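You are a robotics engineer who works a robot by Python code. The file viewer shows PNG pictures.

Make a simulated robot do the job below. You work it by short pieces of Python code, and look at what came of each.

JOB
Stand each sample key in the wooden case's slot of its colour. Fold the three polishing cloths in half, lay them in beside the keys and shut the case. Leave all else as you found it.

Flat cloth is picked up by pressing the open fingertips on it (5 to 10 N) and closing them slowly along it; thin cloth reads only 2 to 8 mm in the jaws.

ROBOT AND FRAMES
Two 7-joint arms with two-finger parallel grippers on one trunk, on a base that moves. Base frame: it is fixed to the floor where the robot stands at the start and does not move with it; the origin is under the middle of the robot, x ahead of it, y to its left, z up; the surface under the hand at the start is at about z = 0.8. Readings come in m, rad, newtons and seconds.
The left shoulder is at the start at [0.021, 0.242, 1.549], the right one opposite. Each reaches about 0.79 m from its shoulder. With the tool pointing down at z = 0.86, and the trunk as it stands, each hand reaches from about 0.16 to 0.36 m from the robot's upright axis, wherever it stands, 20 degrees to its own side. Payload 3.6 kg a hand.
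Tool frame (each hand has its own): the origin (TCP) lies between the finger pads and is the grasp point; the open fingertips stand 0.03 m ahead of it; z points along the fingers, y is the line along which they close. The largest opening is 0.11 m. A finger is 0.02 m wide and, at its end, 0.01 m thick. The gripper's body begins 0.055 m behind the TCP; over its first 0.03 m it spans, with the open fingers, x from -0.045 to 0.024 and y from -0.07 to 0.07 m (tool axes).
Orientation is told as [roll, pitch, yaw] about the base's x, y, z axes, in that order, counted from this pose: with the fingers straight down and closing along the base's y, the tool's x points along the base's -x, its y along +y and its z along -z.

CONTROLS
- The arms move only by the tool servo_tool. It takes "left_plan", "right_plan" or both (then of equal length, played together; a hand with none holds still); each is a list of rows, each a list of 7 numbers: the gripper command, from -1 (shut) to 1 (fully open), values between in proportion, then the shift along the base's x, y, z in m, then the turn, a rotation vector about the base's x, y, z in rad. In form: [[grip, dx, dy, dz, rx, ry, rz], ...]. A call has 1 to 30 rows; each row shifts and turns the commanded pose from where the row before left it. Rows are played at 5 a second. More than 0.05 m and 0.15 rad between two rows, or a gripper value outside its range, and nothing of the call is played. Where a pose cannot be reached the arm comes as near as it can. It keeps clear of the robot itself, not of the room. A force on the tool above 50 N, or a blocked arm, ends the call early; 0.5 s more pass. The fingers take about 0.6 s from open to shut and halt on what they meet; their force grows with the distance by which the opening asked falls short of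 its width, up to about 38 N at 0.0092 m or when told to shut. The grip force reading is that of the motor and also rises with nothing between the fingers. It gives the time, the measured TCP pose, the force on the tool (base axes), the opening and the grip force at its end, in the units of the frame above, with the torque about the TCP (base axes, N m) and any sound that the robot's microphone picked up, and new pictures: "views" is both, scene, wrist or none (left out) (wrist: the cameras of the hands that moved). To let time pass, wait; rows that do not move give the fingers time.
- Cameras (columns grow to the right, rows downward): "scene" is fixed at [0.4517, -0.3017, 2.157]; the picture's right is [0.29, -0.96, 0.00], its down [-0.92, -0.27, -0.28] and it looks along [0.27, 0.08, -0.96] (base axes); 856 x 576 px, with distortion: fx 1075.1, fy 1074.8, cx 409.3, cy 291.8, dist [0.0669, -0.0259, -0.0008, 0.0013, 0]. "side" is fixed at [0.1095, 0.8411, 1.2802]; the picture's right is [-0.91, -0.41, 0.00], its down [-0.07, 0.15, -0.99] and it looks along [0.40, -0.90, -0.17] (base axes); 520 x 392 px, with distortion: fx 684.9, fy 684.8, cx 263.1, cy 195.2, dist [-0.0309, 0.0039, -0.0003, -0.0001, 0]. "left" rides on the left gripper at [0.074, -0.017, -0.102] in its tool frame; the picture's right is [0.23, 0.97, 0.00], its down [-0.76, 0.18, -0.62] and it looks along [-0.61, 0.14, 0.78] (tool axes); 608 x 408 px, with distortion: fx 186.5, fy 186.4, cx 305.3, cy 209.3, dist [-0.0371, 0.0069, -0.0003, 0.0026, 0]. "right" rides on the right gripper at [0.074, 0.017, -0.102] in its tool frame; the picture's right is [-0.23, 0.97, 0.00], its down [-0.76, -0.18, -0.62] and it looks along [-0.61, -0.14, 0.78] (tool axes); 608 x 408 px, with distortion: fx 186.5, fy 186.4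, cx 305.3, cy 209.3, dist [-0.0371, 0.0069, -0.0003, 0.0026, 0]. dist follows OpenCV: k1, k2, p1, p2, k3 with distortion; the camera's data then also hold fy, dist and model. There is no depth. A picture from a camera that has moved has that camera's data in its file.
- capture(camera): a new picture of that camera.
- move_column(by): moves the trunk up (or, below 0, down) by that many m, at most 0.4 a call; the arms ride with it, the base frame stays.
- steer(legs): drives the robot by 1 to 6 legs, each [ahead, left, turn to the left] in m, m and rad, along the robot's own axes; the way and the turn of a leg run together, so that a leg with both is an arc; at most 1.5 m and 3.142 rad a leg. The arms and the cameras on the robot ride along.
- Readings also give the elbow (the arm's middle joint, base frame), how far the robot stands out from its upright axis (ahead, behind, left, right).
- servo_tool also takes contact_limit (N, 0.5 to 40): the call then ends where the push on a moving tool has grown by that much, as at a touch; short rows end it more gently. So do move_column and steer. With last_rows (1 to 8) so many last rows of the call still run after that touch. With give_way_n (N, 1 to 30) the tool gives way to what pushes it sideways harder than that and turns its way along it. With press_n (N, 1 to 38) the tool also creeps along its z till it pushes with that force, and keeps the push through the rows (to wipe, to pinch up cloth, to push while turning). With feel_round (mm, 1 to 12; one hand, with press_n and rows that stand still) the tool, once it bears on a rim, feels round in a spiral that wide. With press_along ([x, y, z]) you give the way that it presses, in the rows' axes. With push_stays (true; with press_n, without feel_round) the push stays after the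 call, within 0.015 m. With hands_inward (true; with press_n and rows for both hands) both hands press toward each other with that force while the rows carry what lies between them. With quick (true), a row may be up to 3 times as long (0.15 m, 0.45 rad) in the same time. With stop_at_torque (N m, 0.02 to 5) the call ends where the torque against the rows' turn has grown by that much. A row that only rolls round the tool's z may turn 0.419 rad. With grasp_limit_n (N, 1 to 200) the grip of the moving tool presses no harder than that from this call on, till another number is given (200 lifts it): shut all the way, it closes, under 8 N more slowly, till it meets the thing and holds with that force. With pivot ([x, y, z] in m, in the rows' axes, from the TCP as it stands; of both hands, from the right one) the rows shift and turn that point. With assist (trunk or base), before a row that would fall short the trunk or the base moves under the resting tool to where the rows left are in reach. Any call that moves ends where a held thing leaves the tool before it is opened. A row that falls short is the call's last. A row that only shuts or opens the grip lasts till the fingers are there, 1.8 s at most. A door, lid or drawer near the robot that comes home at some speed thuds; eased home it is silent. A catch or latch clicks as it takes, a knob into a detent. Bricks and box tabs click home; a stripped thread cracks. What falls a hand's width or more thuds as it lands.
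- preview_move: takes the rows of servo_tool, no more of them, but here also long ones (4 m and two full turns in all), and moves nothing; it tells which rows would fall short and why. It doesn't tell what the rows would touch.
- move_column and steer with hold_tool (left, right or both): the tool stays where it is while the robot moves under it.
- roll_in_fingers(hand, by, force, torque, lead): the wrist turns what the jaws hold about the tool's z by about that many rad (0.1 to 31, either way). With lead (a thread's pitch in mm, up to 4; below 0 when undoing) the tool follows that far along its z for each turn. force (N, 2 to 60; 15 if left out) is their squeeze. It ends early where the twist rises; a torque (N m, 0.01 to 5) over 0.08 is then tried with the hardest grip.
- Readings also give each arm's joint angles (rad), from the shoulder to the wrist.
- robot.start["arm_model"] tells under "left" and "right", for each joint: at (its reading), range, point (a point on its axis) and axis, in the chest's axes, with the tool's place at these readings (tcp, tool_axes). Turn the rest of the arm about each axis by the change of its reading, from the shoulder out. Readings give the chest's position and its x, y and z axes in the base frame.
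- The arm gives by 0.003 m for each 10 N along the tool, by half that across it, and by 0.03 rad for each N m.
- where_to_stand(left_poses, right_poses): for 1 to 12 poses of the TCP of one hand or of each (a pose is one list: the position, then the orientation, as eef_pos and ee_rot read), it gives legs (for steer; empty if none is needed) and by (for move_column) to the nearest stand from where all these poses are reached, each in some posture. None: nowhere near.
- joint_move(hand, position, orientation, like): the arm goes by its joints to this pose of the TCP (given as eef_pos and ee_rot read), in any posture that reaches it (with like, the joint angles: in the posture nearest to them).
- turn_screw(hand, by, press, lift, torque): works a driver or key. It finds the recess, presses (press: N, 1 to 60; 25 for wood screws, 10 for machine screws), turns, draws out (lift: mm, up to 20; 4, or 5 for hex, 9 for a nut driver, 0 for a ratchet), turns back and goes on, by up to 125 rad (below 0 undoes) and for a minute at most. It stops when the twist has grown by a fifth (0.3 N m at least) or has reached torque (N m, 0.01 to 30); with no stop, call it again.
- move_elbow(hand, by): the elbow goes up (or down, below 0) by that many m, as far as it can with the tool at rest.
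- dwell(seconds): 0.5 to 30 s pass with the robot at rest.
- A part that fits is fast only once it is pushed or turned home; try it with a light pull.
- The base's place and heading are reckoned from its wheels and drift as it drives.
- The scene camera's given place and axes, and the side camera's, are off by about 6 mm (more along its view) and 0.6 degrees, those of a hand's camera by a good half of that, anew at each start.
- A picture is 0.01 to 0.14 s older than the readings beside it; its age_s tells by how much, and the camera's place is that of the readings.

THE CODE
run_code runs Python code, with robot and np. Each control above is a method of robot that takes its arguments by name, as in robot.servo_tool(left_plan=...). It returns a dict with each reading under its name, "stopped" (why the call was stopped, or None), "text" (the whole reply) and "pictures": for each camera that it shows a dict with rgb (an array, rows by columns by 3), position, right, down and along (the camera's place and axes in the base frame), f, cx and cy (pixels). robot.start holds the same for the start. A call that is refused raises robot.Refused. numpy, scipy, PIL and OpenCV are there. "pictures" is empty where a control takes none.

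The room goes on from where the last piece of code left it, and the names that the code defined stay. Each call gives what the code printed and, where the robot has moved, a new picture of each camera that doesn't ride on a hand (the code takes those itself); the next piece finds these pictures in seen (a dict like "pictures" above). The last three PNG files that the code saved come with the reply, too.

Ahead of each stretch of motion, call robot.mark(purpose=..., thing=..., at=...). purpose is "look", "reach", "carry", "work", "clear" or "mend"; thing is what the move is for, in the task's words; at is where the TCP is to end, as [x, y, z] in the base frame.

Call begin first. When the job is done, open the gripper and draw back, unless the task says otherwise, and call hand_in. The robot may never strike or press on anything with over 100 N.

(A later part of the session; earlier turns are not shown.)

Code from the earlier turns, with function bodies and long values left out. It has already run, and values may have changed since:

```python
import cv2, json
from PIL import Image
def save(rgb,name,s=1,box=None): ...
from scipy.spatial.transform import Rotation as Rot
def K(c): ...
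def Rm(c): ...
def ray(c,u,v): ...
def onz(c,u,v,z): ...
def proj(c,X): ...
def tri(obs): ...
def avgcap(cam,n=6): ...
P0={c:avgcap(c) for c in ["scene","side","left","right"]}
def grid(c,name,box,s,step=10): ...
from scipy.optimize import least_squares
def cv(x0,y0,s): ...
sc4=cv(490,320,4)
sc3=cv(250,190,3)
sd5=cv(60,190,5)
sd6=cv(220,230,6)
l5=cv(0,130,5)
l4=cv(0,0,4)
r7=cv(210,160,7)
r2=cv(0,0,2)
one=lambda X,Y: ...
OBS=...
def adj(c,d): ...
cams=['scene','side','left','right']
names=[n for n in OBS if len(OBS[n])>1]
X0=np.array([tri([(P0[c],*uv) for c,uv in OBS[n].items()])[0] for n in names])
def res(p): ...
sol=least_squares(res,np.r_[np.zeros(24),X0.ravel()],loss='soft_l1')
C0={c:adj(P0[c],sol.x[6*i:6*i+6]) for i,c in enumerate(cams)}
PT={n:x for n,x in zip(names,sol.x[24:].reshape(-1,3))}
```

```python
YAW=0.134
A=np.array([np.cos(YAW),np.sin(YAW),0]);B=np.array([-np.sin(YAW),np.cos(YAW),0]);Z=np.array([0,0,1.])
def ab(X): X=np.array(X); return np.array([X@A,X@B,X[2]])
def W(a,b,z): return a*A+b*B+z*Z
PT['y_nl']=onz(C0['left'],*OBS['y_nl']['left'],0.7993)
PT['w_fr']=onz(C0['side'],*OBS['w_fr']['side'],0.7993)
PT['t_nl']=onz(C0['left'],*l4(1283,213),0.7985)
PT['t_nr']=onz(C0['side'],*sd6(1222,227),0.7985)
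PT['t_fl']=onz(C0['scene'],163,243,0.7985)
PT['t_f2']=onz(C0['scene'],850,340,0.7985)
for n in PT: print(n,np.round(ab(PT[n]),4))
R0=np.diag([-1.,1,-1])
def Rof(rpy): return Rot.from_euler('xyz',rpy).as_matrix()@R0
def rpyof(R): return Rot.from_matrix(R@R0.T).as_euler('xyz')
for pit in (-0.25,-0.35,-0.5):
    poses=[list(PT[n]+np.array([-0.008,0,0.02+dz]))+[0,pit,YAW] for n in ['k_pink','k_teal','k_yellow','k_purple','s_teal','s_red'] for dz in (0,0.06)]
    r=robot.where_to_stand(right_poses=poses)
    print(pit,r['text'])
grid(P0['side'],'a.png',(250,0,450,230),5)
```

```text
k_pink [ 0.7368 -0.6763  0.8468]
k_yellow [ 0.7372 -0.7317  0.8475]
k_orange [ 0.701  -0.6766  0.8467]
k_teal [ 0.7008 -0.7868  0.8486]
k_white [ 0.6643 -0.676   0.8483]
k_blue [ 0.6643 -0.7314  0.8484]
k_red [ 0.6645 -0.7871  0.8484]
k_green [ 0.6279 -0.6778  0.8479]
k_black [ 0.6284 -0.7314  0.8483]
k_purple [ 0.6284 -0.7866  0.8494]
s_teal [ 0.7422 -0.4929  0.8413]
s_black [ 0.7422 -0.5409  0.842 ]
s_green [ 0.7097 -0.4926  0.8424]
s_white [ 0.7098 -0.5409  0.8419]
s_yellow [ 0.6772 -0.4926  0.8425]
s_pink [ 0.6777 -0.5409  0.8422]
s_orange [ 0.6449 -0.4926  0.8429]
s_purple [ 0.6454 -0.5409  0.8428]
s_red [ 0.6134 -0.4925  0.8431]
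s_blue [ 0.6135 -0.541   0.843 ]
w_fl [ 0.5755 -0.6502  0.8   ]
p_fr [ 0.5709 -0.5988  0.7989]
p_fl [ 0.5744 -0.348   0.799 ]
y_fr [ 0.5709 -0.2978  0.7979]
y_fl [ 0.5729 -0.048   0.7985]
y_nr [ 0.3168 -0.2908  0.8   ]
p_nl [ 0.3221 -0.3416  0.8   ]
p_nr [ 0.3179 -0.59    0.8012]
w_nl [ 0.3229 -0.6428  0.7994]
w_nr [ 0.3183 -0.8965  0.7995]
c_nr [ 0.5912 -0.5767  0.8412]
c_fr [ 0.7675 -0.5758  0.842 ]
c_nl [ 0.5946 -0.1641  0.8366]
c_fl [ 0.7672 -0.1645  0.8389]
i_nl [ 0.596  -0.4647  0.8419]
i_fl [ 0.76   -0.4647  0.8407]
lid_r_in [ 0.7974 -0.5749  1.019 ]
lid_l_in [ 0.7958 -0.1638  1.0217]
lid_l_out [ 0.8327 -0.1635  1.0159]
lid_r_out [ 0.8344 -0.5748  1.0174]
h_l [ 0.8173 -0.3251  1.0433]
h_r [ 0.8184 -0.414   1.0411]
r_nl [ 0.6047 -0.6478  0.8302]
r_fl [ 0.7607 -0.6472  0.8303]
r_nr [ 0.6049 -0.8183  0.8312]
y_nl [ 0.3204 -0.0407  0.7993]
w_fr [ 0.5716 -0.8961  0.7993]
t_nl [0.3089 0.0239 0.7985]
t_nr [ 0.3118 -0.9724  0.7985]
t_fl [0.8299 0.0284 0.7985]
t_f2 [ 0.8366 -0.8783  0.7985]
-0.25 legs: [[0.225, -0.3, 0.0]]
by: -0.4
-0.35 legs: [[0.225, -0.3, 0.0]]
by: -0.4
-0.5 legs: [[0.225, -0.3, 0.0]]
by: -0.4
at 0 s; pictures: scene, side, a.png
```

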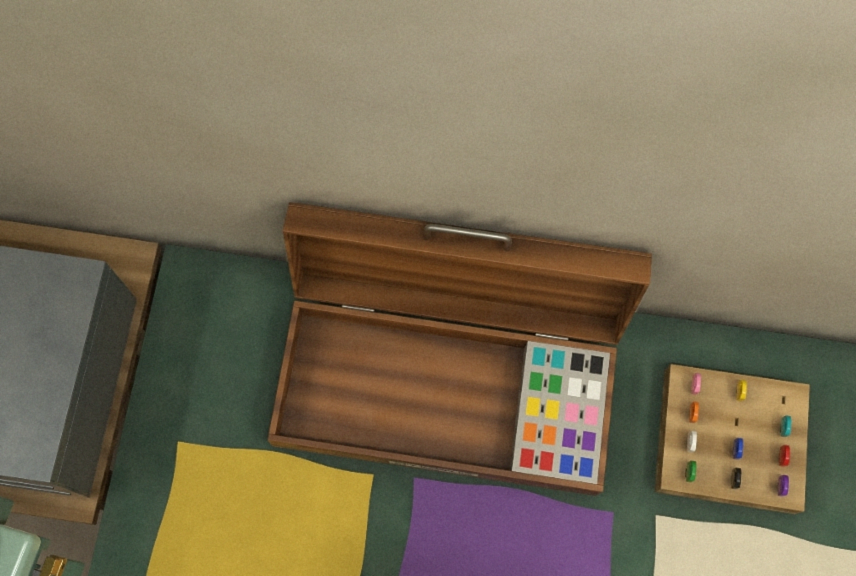

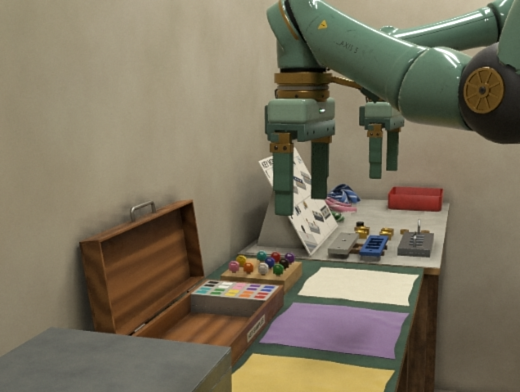

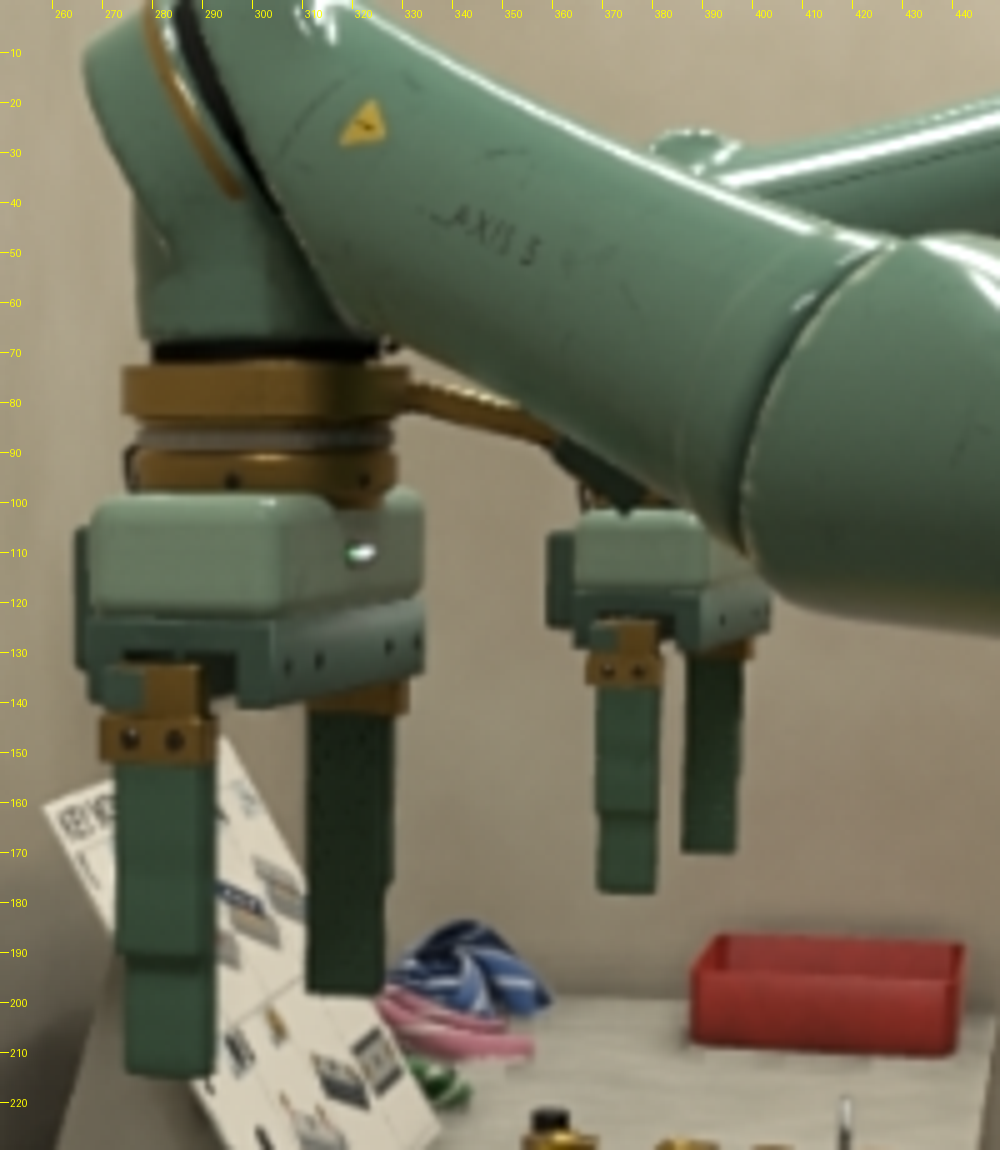

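```python
for pit in (0,-0.4,-0.6):
  for x in (0.45,0.5,0.55,0.6,0.65,0.7,0.75,0.8):
    r=robot.where_to_stand(right_poses=[[x,-0.24,0.88,0,pit,0]])
    print(pit,x,r['text'].replace('\n',' '))
print('box', ab(tri([(C0['scene'],55,485),(C0['left'],*r2(648,350))])[0]), tri([(C0['scene'],55,485),(C0['left'],*r2(648,350))]))
print('box2', tri([(C0['side'],*sd5(853,788)),(C0['left'],*r2(648,350))]))
r=robot.preview_move(right_plan=[[1,0.2,-0.2,-0.2,0,-0.4,0]])
print(r)
```

```text
0 0.45 legs: [] by: -0.3
0 0.5 legs: [] by: -0.3
0 0.55 legs: [] by: -0.4
0 0.6 legs: [] by: -0.5
0 0.65 legs: [[0.0, 0.0, 0.262]] by: -0.5
0 0.7 legs: [[0.0, 0.0, 0.524]] by: -0.5
0 0.75 legs: [[0.075, -0.075, 0.0], [0.0, 0.0, 0.524]] by: -0.4
0 0.8 legs: [[0.075, -0.075, 0.0], [0.0, 0.0, 0.524]] by: -0.5
-0.4 0.45 legs: [] by: -0.2
-0.4 0.5 legs: [] by: -0.3
-0.4 0.55 legs: [] by: -0.3
-0.4 0.6 legs: [] by: -0.4
-0.4 0.65 legs: [] by: -0.5
-0.4 0.7 legs: [] by: -0.6
-0.4 0.75 legs: [[0.075, -0.075, 0.0]] by: -0.5
-0.4 0.8 legs: [[0.075, -0.075, 0.0], [0.0, 0.0, 0.262]] by: -0.5
-0.6 0.45 legs: [] by: -0.2
-0.6 0.5 legs: [] by: -0.2
-0.6 0.55 legs: [] by: -0.3
-0.6 0.6 legs: [] by: -0.3
-0.6 0.65 legs: [] by: -0.4
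-0.6 0.7 legs: [] by: -0.5
-0.6 0.75 legs: [] by: -0.6
-0.6 0.8 legs: [[0.0, 0.0, 0.262]] by: -0.6
box [0.48929431 0.04389667 0.94932345] (array([0.47904342, 0.10887255, 0.94932345]), [array([-3. , -1.8]), array([-1.7, -1.1])])
box2 (array([0.48046849, 0.11247888, 0.95134025]), [array([0.6, 0.3]), array([0. , 0.5])])
{'stopped': None, 'text': 'right hand would fall short: row 1 (row 1: the arm is stretched; short by 0.183 m and 0.209 rad; the last pose is in reach with the trunk moved by -0.45 m; with assist the robot looks for a place from which the rows are in reach)', 'right hand would fall short': 'row 1 (row 1: the arm is stretched; short by 0.183 m and 0.209 rad; the last pose is in reach with the trunk moved by -0.45 m; with assist the robot looks for a place from which the rows are in reach)', 'pictures': {}}
at 0 s; pictures: scene, side
```

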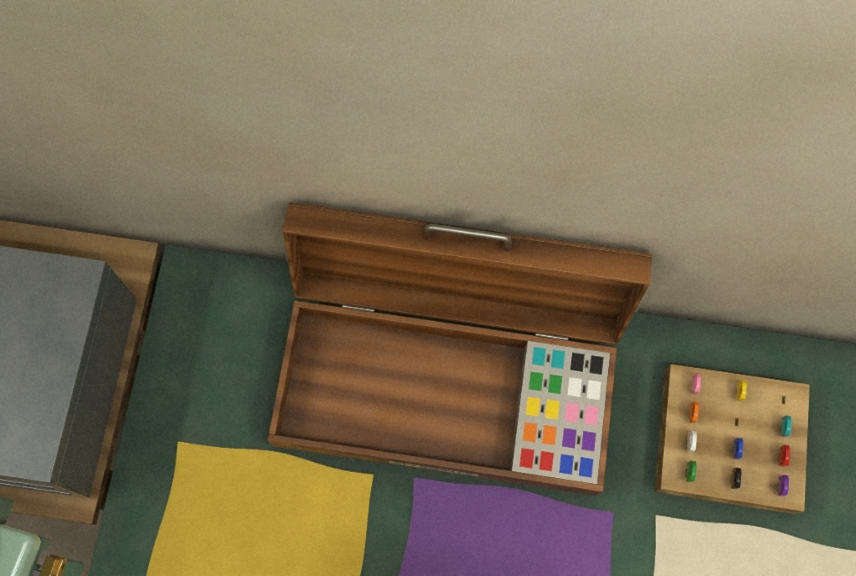

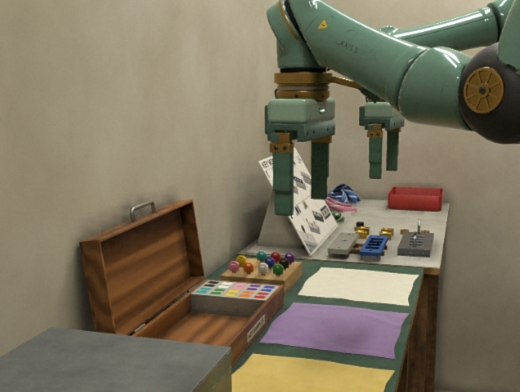

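```python
def show(r):
    print({k:(np.round(v,4).tolist() if not isinstance(v,(str,type(None))) else v) for k,v in r.items() if k not in('pictures','text','arm_model')})
robot.mark(purpose="reach",thing="sample keys",at=[0.417,-0.389,1.0])
r=robot.move_column(by=-0.15)
print(r['text'])
if r['stopped'] is None:
    r=robot.move_column(by=-0.2,hold_tool="both")
    print(r['text'])
L=avgcap('left',2);Rr=avgcap('right',2)
save(L['rgb'],'l.png',2);save(Rr['rgb'],'r.png',2)
```

```text
t: 2.4
left_eef_pos: [0.4069, 0.0565, 1.0108]
left_ee_rot: [-0.009, 0.005, 0.001]
left_contact_force: [-0.1, 0.3, 0.0]
left_wrist_torque: [-0.05, -0.01, 0.0]
left_gripper_width: 0.1099
left_gripper_force: 0.1
left_joint angles: [0.377, -0.148, -0.438, 1.576, 1.066, -2.562, 1.508]
left_elbow: [0.16, 0.1832, 1.12]
right_eef_pos: [0.4169, -0.3889, 0.9935]
right_ee_rot: [-0.005, 0.005, 0.0]
right_contact_force: [-0.1, -0.1, 0.1]
right_wrist_torque: [0.0, -0.02, 0.0]
right_gripper_width: 0.1099
right_gripper_force: 0.1
right_joint angles: [0.709, 1.007, -1.021, 1.56, 1.609, -1.604, 0.956]
right_elbow: [0.1592, -0.492, 1.263]
trunk travel left (down, up): [-0.512, 0.251]
robot x, y, heading: [-0.0014, 0.0001, -0.004]
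stands out: [0.48, 0.27, 0.3, 0.56]
chest position: [0.0088, 0.0002, 1.3988]
chest axes: [[0.9997, 0.0, -0.0243], [0.0, 1.0, 0.0], [0.0243, 0.0, 0.9997]]
t: 3.2
left_eef_pos: [0.4072, 0.0563, 1.0106]
left_ee_rot: [-0.009, 0.005, 0.001]
left_contact_force: [0.0, 0.0, 0.1]
left_wrist_torque: [-0.01, 0.0, 0.0]
left_gripper_width: 0.1099
left_gripper_force: 0.0
left_joint angles: [0.377, -0.157, -0.429, 1.587, 1.079, -2.594, 1.524]
left_elbow: [0.1591, 0.1811, 1.116]
left hand out of reach, approached as far as the arm can: row 1
right_eef_pos: [0.4171, -0.3892, 0.993]
right_ee_rot: [-0.005, 0.005, 0.0]
right_contact_force: [0.0, 0.0, 0.1]
right_wrist_torque: [-0.01, 0.0, 0.0]
right_gripper_width: 0.1099
right_gripper_force: 0.1
right_joint angles: [0.716, 1.014, -1.021, 1.573, 1.618, -1.613, 0.963]
right_elbow: [0.1591, -0.4931, 1.2599]
trunk travel left (down, up): [-0.508, 0.255]
robot x, y, heading: [-0.0014, 0.0001, -0.004]
stands out: [0.48, 0.27, 0.3, 0.57]
chest position: [0.0099, -0.0006, 1.3947]
chest axes: [[0.9997, 0.0, -0.0258], [0.0, 1.0, 0.0004], [0.0258, -0.0004, 0.9997]]
at 3 s; pictures: scene, side, l.png, r.png
```

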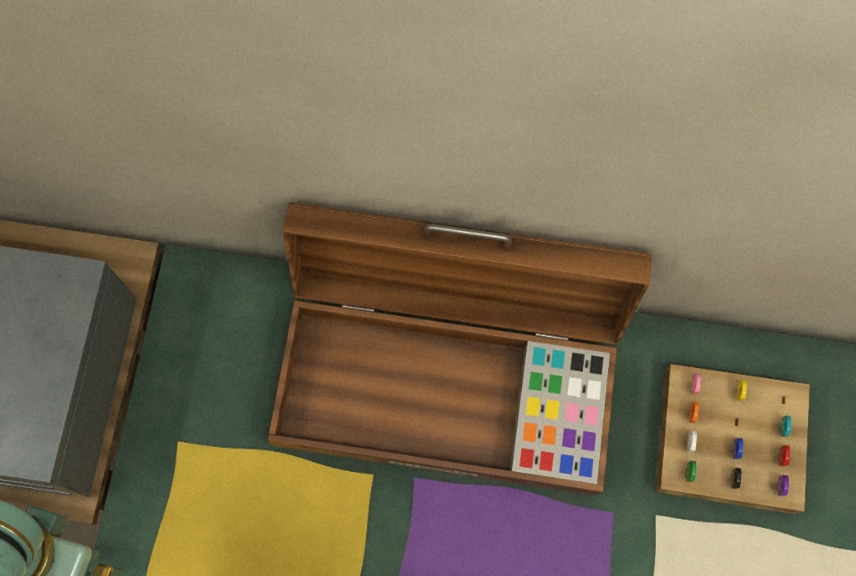

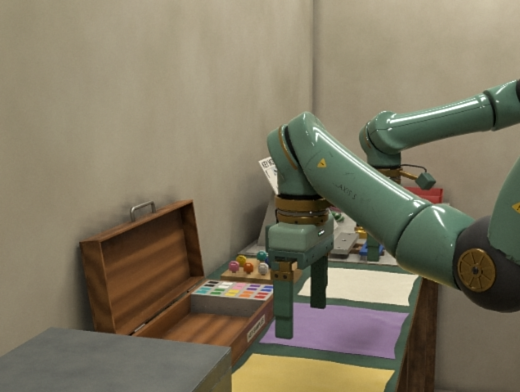

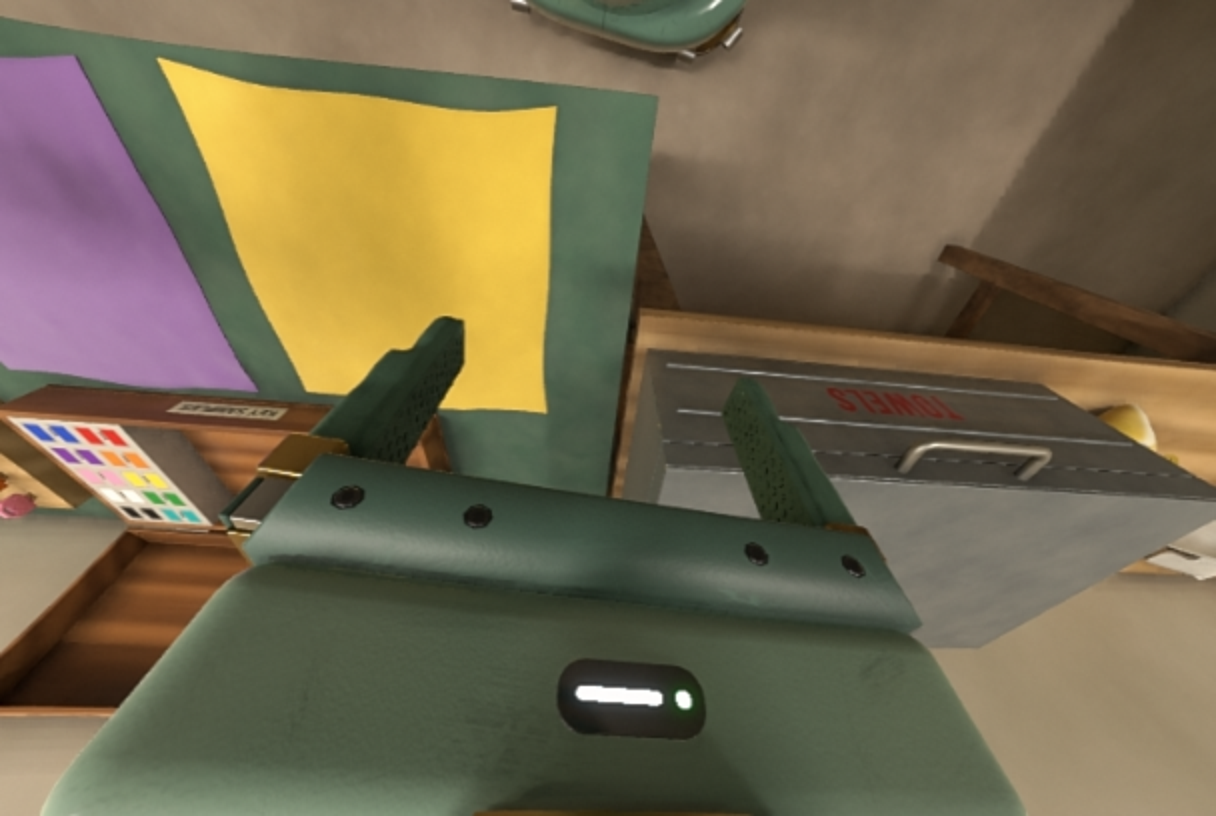

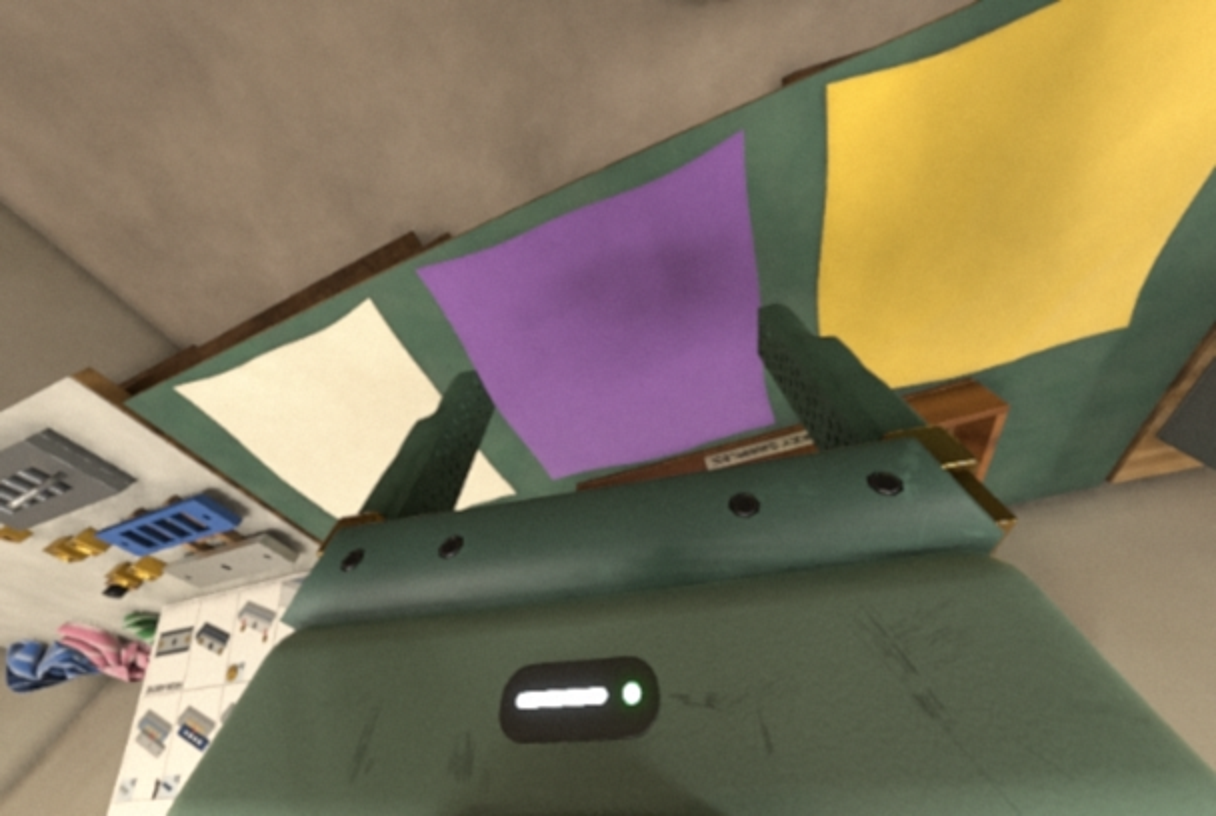

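```python
P1={'left':avgcap('left',4),'right':avgcap('right',4)}
for nm,c,uv in [('r1',P1['right'],r2(783,78)),('r1b',P1['right'],r2(865,48)),('r2',P1['right'],r2(415,232)),('r2b',P1['right'],r2(447,233)),('r0',P0['right'],r2(435,222)),('r0b',P0['right'],r2(765,83)),('l0',P0['left'],r2(636,200)),('l1',P1['left'],r2(645,215)),('l1b',P1['left'],r2(680,308)),('base',P1['left'],r2(690,62))]:
    print(nm,[np.round(ab(onz(c,*uv,z)),3).tolist() for z in (0,0.2,0.5,0.75)])
grid(P1['right'],'a.png',(300,0,500,90),6)
grid(P0['right'],'b.png',(280,0,480,90),6)
grid(P1['right'],'c.png',(30,90,260,220),6)
```

```text
r1 [[0.332, -0.032, 0.0], [0.324, -0.102, 0.2], [0.313, -0.206, 0.5], [0.304, -0.294, 0.75]]
r1b [[0.342, 0.138, 0.0], [0.333, 0.037, 0.2], [0.319, -0.114, 0.5], [0.307, -0.24, 0.75]]
r2 [[0.3, -0.996, 0.0], [0.298, -0.89, 0.2], [0.296, -0.731, 0.5], [0.294, -0.598, 0.75]]
r2b [[0.335, -0.916, 0.0], [0.327, -0.824, 0.2], [0.315, -0.687, 0.5], [0.305, -0.573, 0.75]]
r0 [[0.3, -1.0, 0.0], [0.299, -0.906, 0.2], [0.296, -0.765, 0.5], [0.294, -0.647, 0.75]]
r0b [[0.331, -0.023, 0.0], [0.324, -0.086, 0.2], [0.315, -0.18, 0.5], [0.307, -0.259, 0.75]]
l0 [[0.492, 0.077, 0.0], [0.467, 0.064, 0.2], [0.43, 0.044, 0.5], [0.399, 0.028, 0.75]]
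l1 [[0.506, 0.095, 0.0], [0.475, 0.077, 0.2], [0.43, 0.05, 0.5], [0.391, 0.028, 0.75]]
l1b [[0.75, 0.241, 0.0], [0.676, 0.197, 0.2], [0.564, 0.131, 0.5], [0.471, 0.075, 0.75]]
base [[0.194, 0.147, 0.0], [0.219, 0.12, 0.2], [0.257, 0.079, 0.5], [0.289, 0.045, 0.75]]
at 3 s; pictures: a.png, b.png, c.png
```

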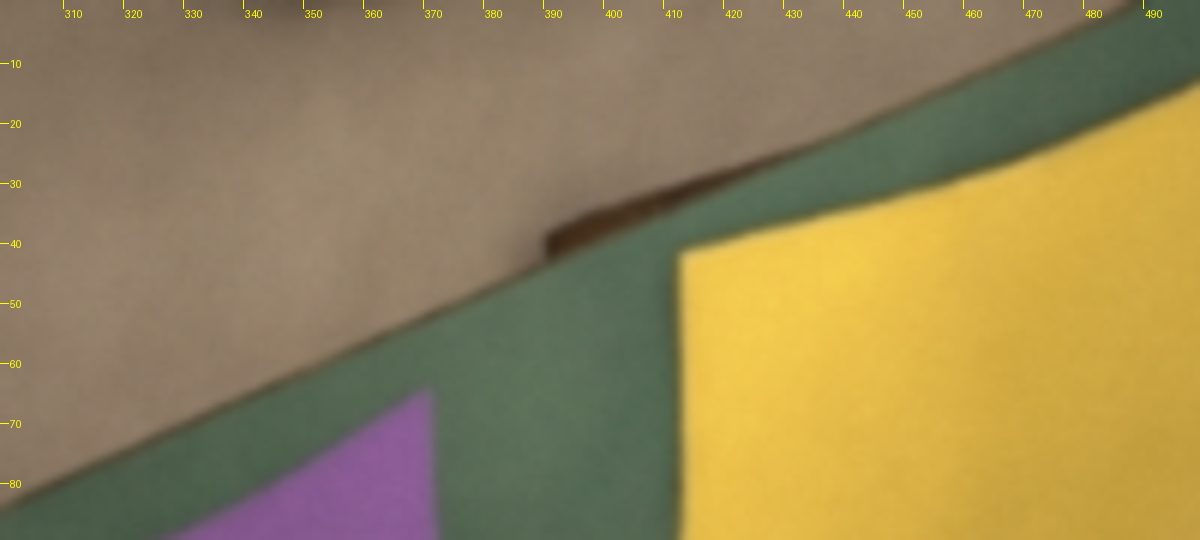

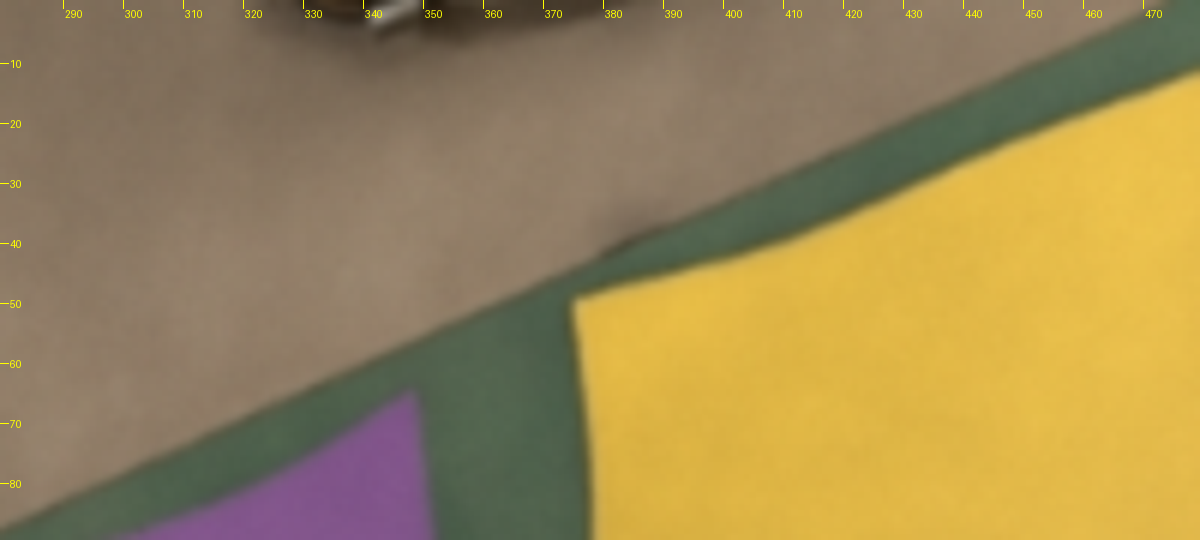

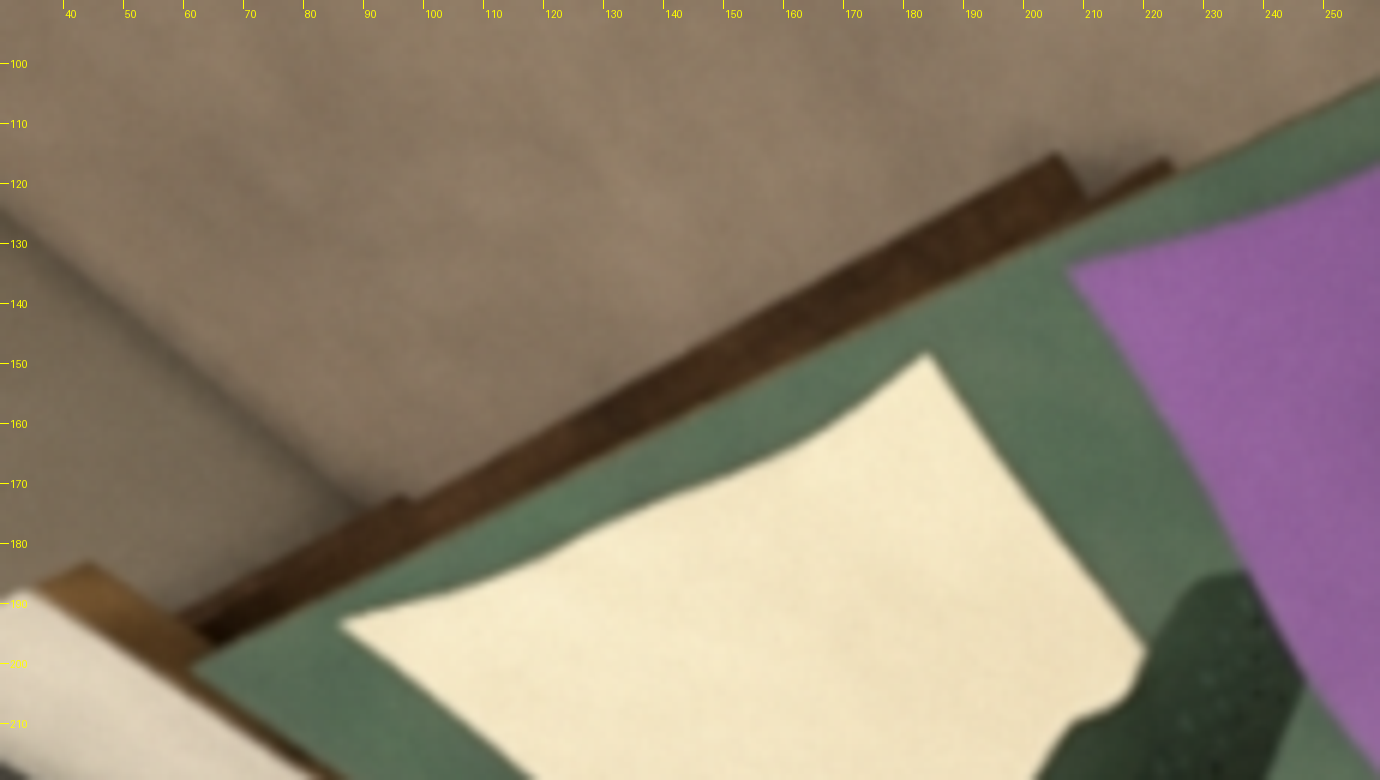

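```python
AM=robot.start['arm_model']
def fk(h,q,chest=(np.zeros(3),np.eye(3))):
    m=AM[h]; R=np.eye(3); t=np.zeros(3); pts=[]
    for i in range(7):
        p=np.array(m['point'][i]); ax=np.array(m['axis'][i]); ax=ax/np.linalg.norm(ax)
        pts.append(R@p+t)
        Ri=Rot.from_rotvec(ax*(q[i]-m['at'][i])).as_matrix()
        t=R@(p-Ri@p)+t; R=R@Ri
    cp,cR=chest
    return cR@(R@np.array(m['tcp'])+t)+cp, cR@R@np.array(m['tool_axes']).T, [cR@p+cp for p in pts]
def chest_of(r): return np.array(r['chest position']),np.array(r['chest axes']).T
for h in('left','right'):
    p,R,pts=fk(h,r[h+'_joint angles'],chest_of(r)); print(p,rpyof(R),pts[3])
def ik(h,p,R,chest,q0,elb=None):
    rg=np.array(AM[h]['range'])
    def f(q):
        pp,RR,pts=fk(h,q,chest)
        e=list((pp-p)*100)+list(Rot.from_matrix(RR@R.T).as_rotvec()*30)
        if elb is not None: e.append((pts[3][2]-elb)*3)
        return np.r_[e,(q-q0)*0.02]
    s=least_squares(f,np.clip(q0,rg[:,0]+.06,rg[:,1]-.06),bounds=(rg[:,0]+.05,rg[:,1]-.05))
    pp,RR,pts=fk(h,s.x,chest)
    return s.x,np.linalg.norm(pp-p),np.linalg.norm(Rot.from_matrix(RR@R.T).as_rotvec()),pts[3]
def chestat(a,b,z,bow,yaw=YAW,fw=0.025):
    return W(a+fw,b,z),Rot.from_euler('ZY',[yaw,bow]).as_matrix()
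qR=np.array(r['right_joint angles']);qL=np.array(r['left_joint angles'])
for zc in (1.2,1.25):
  ch=chestat(0.11,-0.40,zc,0.06)
  for n in ['k_pink','k_yellow','k_teal','k_green','k_purple','s_teal','s_black','s_red']:
    R=Rof([0,-0.45,YAW]); head=PT[n].copy(); head[2]=0.848 if n[0]=='k' else 0.86
    q,e1,e2,el=ik('right',head-0.022*R[:,2],R,ch,qR)
    print(zc,n,np.round(q,2),round(e1,4),round(e2,3),np.round(ab(el),3))
print(robot.preview_move(left_plan=[[1,0.02,0.17,0.1,0,-0.8,0]])['text'])
```

```text
[0.40700316 0.05700887 1.01133408] [-0.00709485  0.00452455  0.00213336] [0.15969682 0.18063037 1.11612267]
[ 0.41719039 -0.38883693  0.99419728] [-0.00409819  0.00431297  0.00123355] [ 0.15957691 -0.49368592  1.26065169]
1.2 k_pink [ 1.01  0.61 -1.02  1.28  1.21 -1.4   0.97] 0.0 0.0 [ 0.383 -0.799  1.054]
1.2 k_yellow [ 1.    0.69 -0.98  1.23  1.26 -1.34  0.83] 0.0 0.0 [ 0.37  -0.821  1.06 ]
1.2 k_teal [ 0.9   0.86 -0.92  1.36  1.31 -1.31  0.77] 0.0 0.0 [ 0.33  -0.863  1.064]
1.2 k_green [ 0.77  0.86 -0.95  1.82  1.17 -1.54  1.27] 0.0 0.0 [ 0.313 -0.862  1.043]
1.2 k_purple [ 0.72  1.07 -0.88  1.71  1.28 -1.29  0.94] 0.0 0.0 [ 0.274 -0.904  1.076]
1.2 s_teal [ 1.12  0.21 -1.15  1.13  1.12 -1.54  1.29] 0.0 0.0 [ 0.431 -0.682  1.057]
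1.2 s_black [ 1.09  0.33 -1.11  1.21  1.14 -1.53  1.23] 0.0 0.0 [ 0.421 -0.718  1.054]
1.2 s_red [ 0.89  0.41 -1.11  1.78  1.14 -1.93  1.72] 0.0 0.0 [ 0.381 -0.742  1.008]
1.25 k_pink [ 0.96  0.56 -1.05  1.16  1.13 -1.25  0.9 ] 0.0 0.0 [ 0.381 -0.786  1.088]
1.25 k_yellow [ 0.95  0.64 -1.02  1.11  1.2  -1.18  0.75] 0.0 0.0 [ 0.371 -0.807  1.095]
1.25 k_teal [ 0.85  0.81 -0.96  1.25  1.24 -1.16  0.69] 0.0 0.0 [ 0.332 -0.85   1.097]
1.25 k_green [ 0.7   0.81 -0.98  1.72  1.05 -1.4   1.2 ] 0.0 0.0 [ 0.307 -0.852  1.074]
1.25 k_purple [ 0.67  1.01 -0.91  1.6   1.17 -1.16  0.89] 0.0 0.0 [ 0.275 -0.893  1.106]
1.25 s_teal [ 1.07  0.18 -1.19  1.    1.03 -1.38  1.22] 0.0 0.0 [ 0.424 -0.669  1.092]
1.25 s_black [ 1.04  0.29 -1.14  1.09  1.05 -1.37  1.16] 0.0 0.0 [ 0.415 -0.706  1.088]
1.25 s_red [ 0.8   0.39 -1.13  1.69  0.98 -1.77  1.62] 0.0 0.0 [ 0.365 -0.736  1.037]
every row is in reach
at 3 s; pictures: scene, side
```

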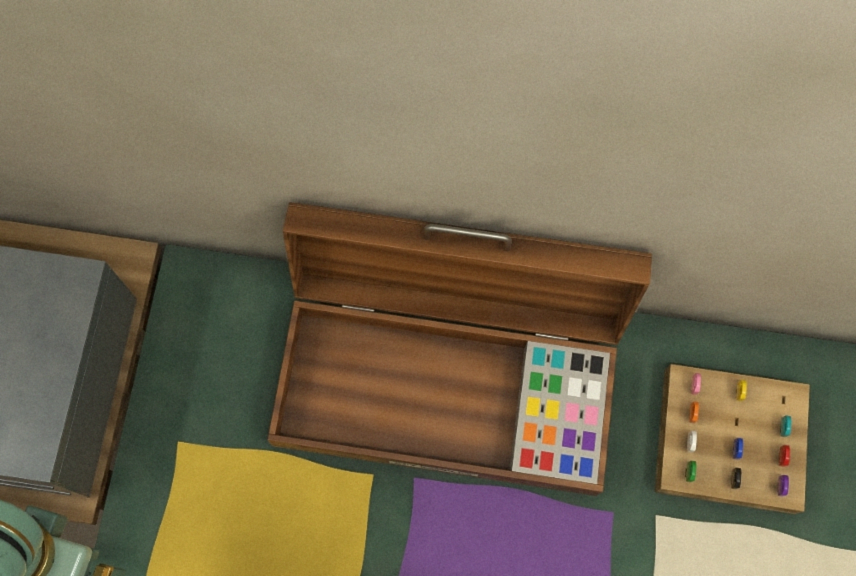

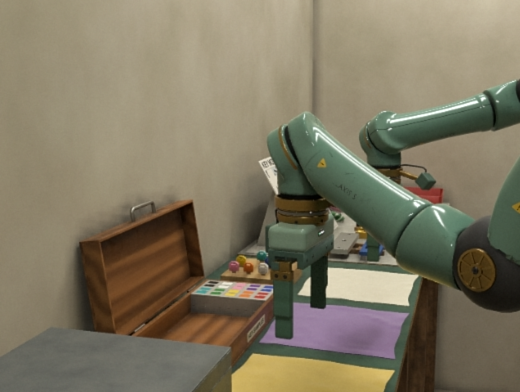

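```python
S=dict(r)   # last readings
def upd(r):
    global S
    if 'right_eef_pos' in r: S=dict(r)
    return r
def pose(h): return np.array(S[h+'_eef_pos'],float),Rof(S[h+'_ee_rot'])
def G(w): return float(np.clip(w/0.055-1,-1,1))
GR={'left':1.0,'right':1.0}
def dense(pts,blend=0.02):
    pts=[np.array(p,float) for p in pts]; out=[pts[0]]
    for i in range(1,len(pts)-1):
        a,b,c=pts[i-1],pts[i],pts[i+1]; l1=np.linalg.norm(b-a); l2=np.linalg.norm(c-b)
        bl=blend[i-1] if np.ndim(blend) else blend
        d=min(bl,l1/2,l2/2)
        if d<1e-5: out.append(b); continue
        p0=b+(a-b)/l1*d; p1=b+(c-b)/l2*d
        for t in np.linspace(0,1,9): out.append((1-t)**2*p0+2*t*(1-t)*b+t*t*p1)
    out.append(pts[-1]); return np.array(out)
def ease(n):
    w=np.ones(n)
    if n>=4: w[0]=w[-1]=0.5
    if n>=8: w[0]=w[-1]=0.35; w[1]=w[-2]=0.75
    return np.r_[0,np.cumsum(w)/w.sum()]
def nrows(h,wps,R,v,w=0.12,blend=0.02):
    p,Rc=pose(h); D=dense([p]+list(wps),blend); Ln=np.linalg.norm(np.diff(D,axis=0),axis=1).sum()
    an=0 if R is None else np.linalg.norm(Rot.from_matrix(R@Rc.T).as_rotvec())
    n=1
    while np.diff(ease(n)).max()*Ln>v or np.diff(ease(n)).max()*an>w: n+=1
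    return n
def rows(h,wps,R=None,g=None,v=0.04,n=None,blend=0.02,gspan=(0,1),rspan=(0,1),start=None):
    p,Rc=pose(h) if start is None else start
    D=dense([p]+list(wps),blend); s=np.r_[0,np.cumsum(np.linalg.norm(np.diff(D,axis=0),axis=1))]
    if n is None: n=nrows(h,wps,R,v,blend=blend)
    e=ease(n); Pp=np.array([np.interp(e*s[-1],s,D[:,k]) for k in range(3)]).T
    rv=np.zeros(3) if R is None else Rot.from_matrix(R@Rc.T).as_rotvec()
    er=np.clip((e-rspan[0])/(rspan[1]-rspan[0]),0,1)
    g0=GR[h]; g=g0 if g is None else g
    eg=np.clip((e-gspan[0])/(gspan[1]-gspan[0]),0,1)
    return [[float(g0+(g-g0)*eg[i+1])]+list(map(float,Pp[i+1]-Pp[i]))+list(map(float,rv*(er[i+1]-er[i]))) for i in range(n)]
def brief(r,hs=('left','right')):
    s=f"t={r.get('t')} stopped={r['stopped']}"
    for h in hs:
        s+=f"\n {h}: ab={np.round(ab(r[h+'_eef_pos']),4).tolist()} rot={np.round(r[h+'_ee_rot'],3).tolist()} F={r[h+'_contact_force']} w={r[h+'_gripper_width']} gf={r[h+'_gripper_force']}"
    known=set(robot.start.keys())
    for k,v in r.items():
        if k not in known: s+=f"\n  {k}: {v}"
    print(s)
def servo(left=None,right=None,quiet=False,**kw):
    if left is not None: kw['left_plan']=left
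    if right is not None: kw['right_plan']=right
    r=upd(robot.servo_tool(**kw))
    if left is not None: GR['left']=left[-1][0]
    if right is not None: GR['right']=right[-1][0]
    if not quiet: brief(r,[h for h,x in(('left',left),('right',right)) if x is not None])
    return r
PIT=-0.45
tl=[np.array([0.40,0.21,1.17])];Rl=Rof([0,-0.6,0]);tr=[np.array([0.51,-0.31,1.0])];Rr_=Rof([0,PIT,0])
n=max(nrows('left',tl,Rl,0.04),nrows('right',tr,Rr_,0.04))
pl=rows('left',tl,Rl,n=n);pr=rows('right',tr,Rr_,g=G(0.034),n=n)
pv=robot.preview_move(left_plan=pl,right_plan=pr);print(n,pv['text'])
if 'every row is in reach' in pv['text']:
    robot.mark(purpose="reach",thing="sample keys",at=list(tr[0]))
    r=servo(pl,pr)
    r=upd(robot.move_column(by=-0.15,hold_tool="right"));print(r['text'])
```

```text
7 every row is in reach
t=5.0 stopped=None
 left: ab=[0.4239, 0.1551, 1.1702] rot=[0.002, -0.602, -0.004] F=[0.4, -0.8, -0.2] w=0.1099 gf=0.0
 right: ab=[0.4633, -0.3747, 0.9998] rot=[0.001, -0.452, -0.006] F=[0.1, -0.7, -0.2] w=0.0339 gf=0.1
  left joints allow a turn about the tool's z of: [4.887, -0.698]
  right joints allow a turn about the tool's z of: [2.793, -4.363]
t: 7.9
left_eef_pos: [0.4, 0.2101, 1.0207]
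left_ee_rot: [0.004, -0.602, -0.004]
left_contact_force: [0.4, -0.7, -0.1]
left_wrist_torque: [0.07, 0.05, 0.05]
left_gripper_width: 0.1099
left_gripper_force: 0.1
left_joint angles: [0.258, 0.052, -0.164, 2.496, 1.227, -2.817, 1.41]
left_elbow: [0.1342, 0.254, 0.939]
right_eef_pos: [0.5092, -0.3094, 1.0008]
right_ee_rot: [0.001, -0.454, -0.004]
right_contact_force: [0.0, -0.4, 0.2]
right_wrist_torque: [0.06, 0.02, 0.02]
right_gripper_width: 0.0339
right_gripper_force: 0.1
right_joint angles: [0.939, 1.011, -0.885, 1.963, 1.442, -1.702, 1.316]
right_elbow: [0.2059, -0.4941, 1.133]
trunk travel left (down, up): [-0.358, 0.405]
robot x, y, heading: [-0.0014, 0.0001, -0.004]
stands out: [0.53, 0.27, 0.31, 0.57]
chest position: [0.0366, -0.0001, 1.2447]
chest axes: [[0.9949, 0.0, -0.1008], [0.0, 1.0, 0.0001], [0.1008, -0.0001, 0.9949]]
at 8 s; pictures: scene, side
```

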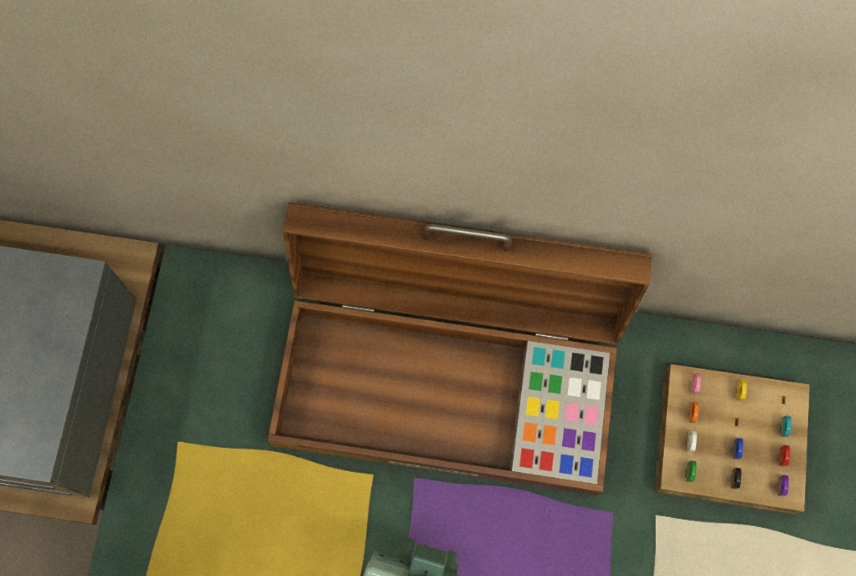

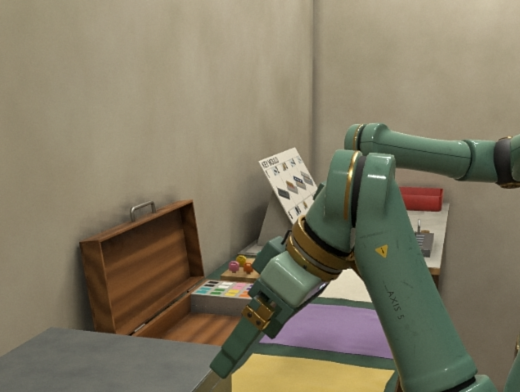

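```python
def leg_to(a,b,head=YAW):
    x,y,th=S['robot x, y, heading']; D=(W(a,b,0)-np.array([x,y,0]))[:2]
    c,s=np.cos(th),np.sin(th); D=np.array([c*D[0]+s*D[1],-s*D[0]+c*D[1]]); t=head-th
    M=np.eye(2) if abs(t)<1e-4 else np.array([[np.sin(t),-(1-np.cos(t))],[1-np.cos(t),np.sin(t)]])/t
    v=np.linalg.solve(M,D); return [float(v[0]),float(v[1]),float(t)]
lg=leg_to(0.09,-0.40);print(lg)
robot.mark(purpose="reach",thing="sample keys",at=list(W(0.60,-0.71,1.0)))
r=upd(robot.steer(legs=[lg]));print(r['text'])
P2={'right':avgcap('right',6),'left':avgcap('left',4)}
save(P2['right']['rgb'],'r.png',2);save(P2['left']['rgb'],'l.png',2)
```

```text
[0.11884877677557096, -0.39334587460601317, 0.138]
t: 10.3
left_eef_pos: [0.5122, -0.1186, 1.0197]
left_ee_rot: [0.007, -0.6, 0.136]
left_contact_force: [0.6, -1.0, -0.1]
left_wrist_torque: [0.09, 0.06, 0.06]
left_gripper_width: 0.1099
left_gripper_force: 0.1
left_joint angles: [0.258, 0.059, -0.168, 2.494, 1.222, -2.806, 1.408]
left_elbow: [0.2399, -0.1099, 0.9391]
right_eef_pos: [0.693, -0.618, 0.9988]
right_ee_rot: [0.005, -0.452, 0.136]
right_contact_force: [0.4, -0.2, -0.1]
right_wrist_torque: [0.01, 0.03, 0.01]
right_gripper_width: 0.0339
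right_gripper_force: 0.0
right_joint angles: [0.939, 1.009, -0.885, 1.963, 1.442, -1.702, 1.314]
right_elbow: [0.418, -0.8409, 1.133]
trunk travel left (down, up): [-0.358, 0.405]
robot x, y, heading: [0.1445, -0.3823, 0.139]
stands out: [0.53, 0.29, 0.31, 0.57]
chest position: [0.1823, -0.3783, 1.2443]
chest axes: [[0.9849, 0.1398, -0.1019], [-0.1403, 0.9901, 0.002], [0.1011, 0.0123, 0.9948]]
at 10 s; pictures: scene, side, r.png, l.png
```

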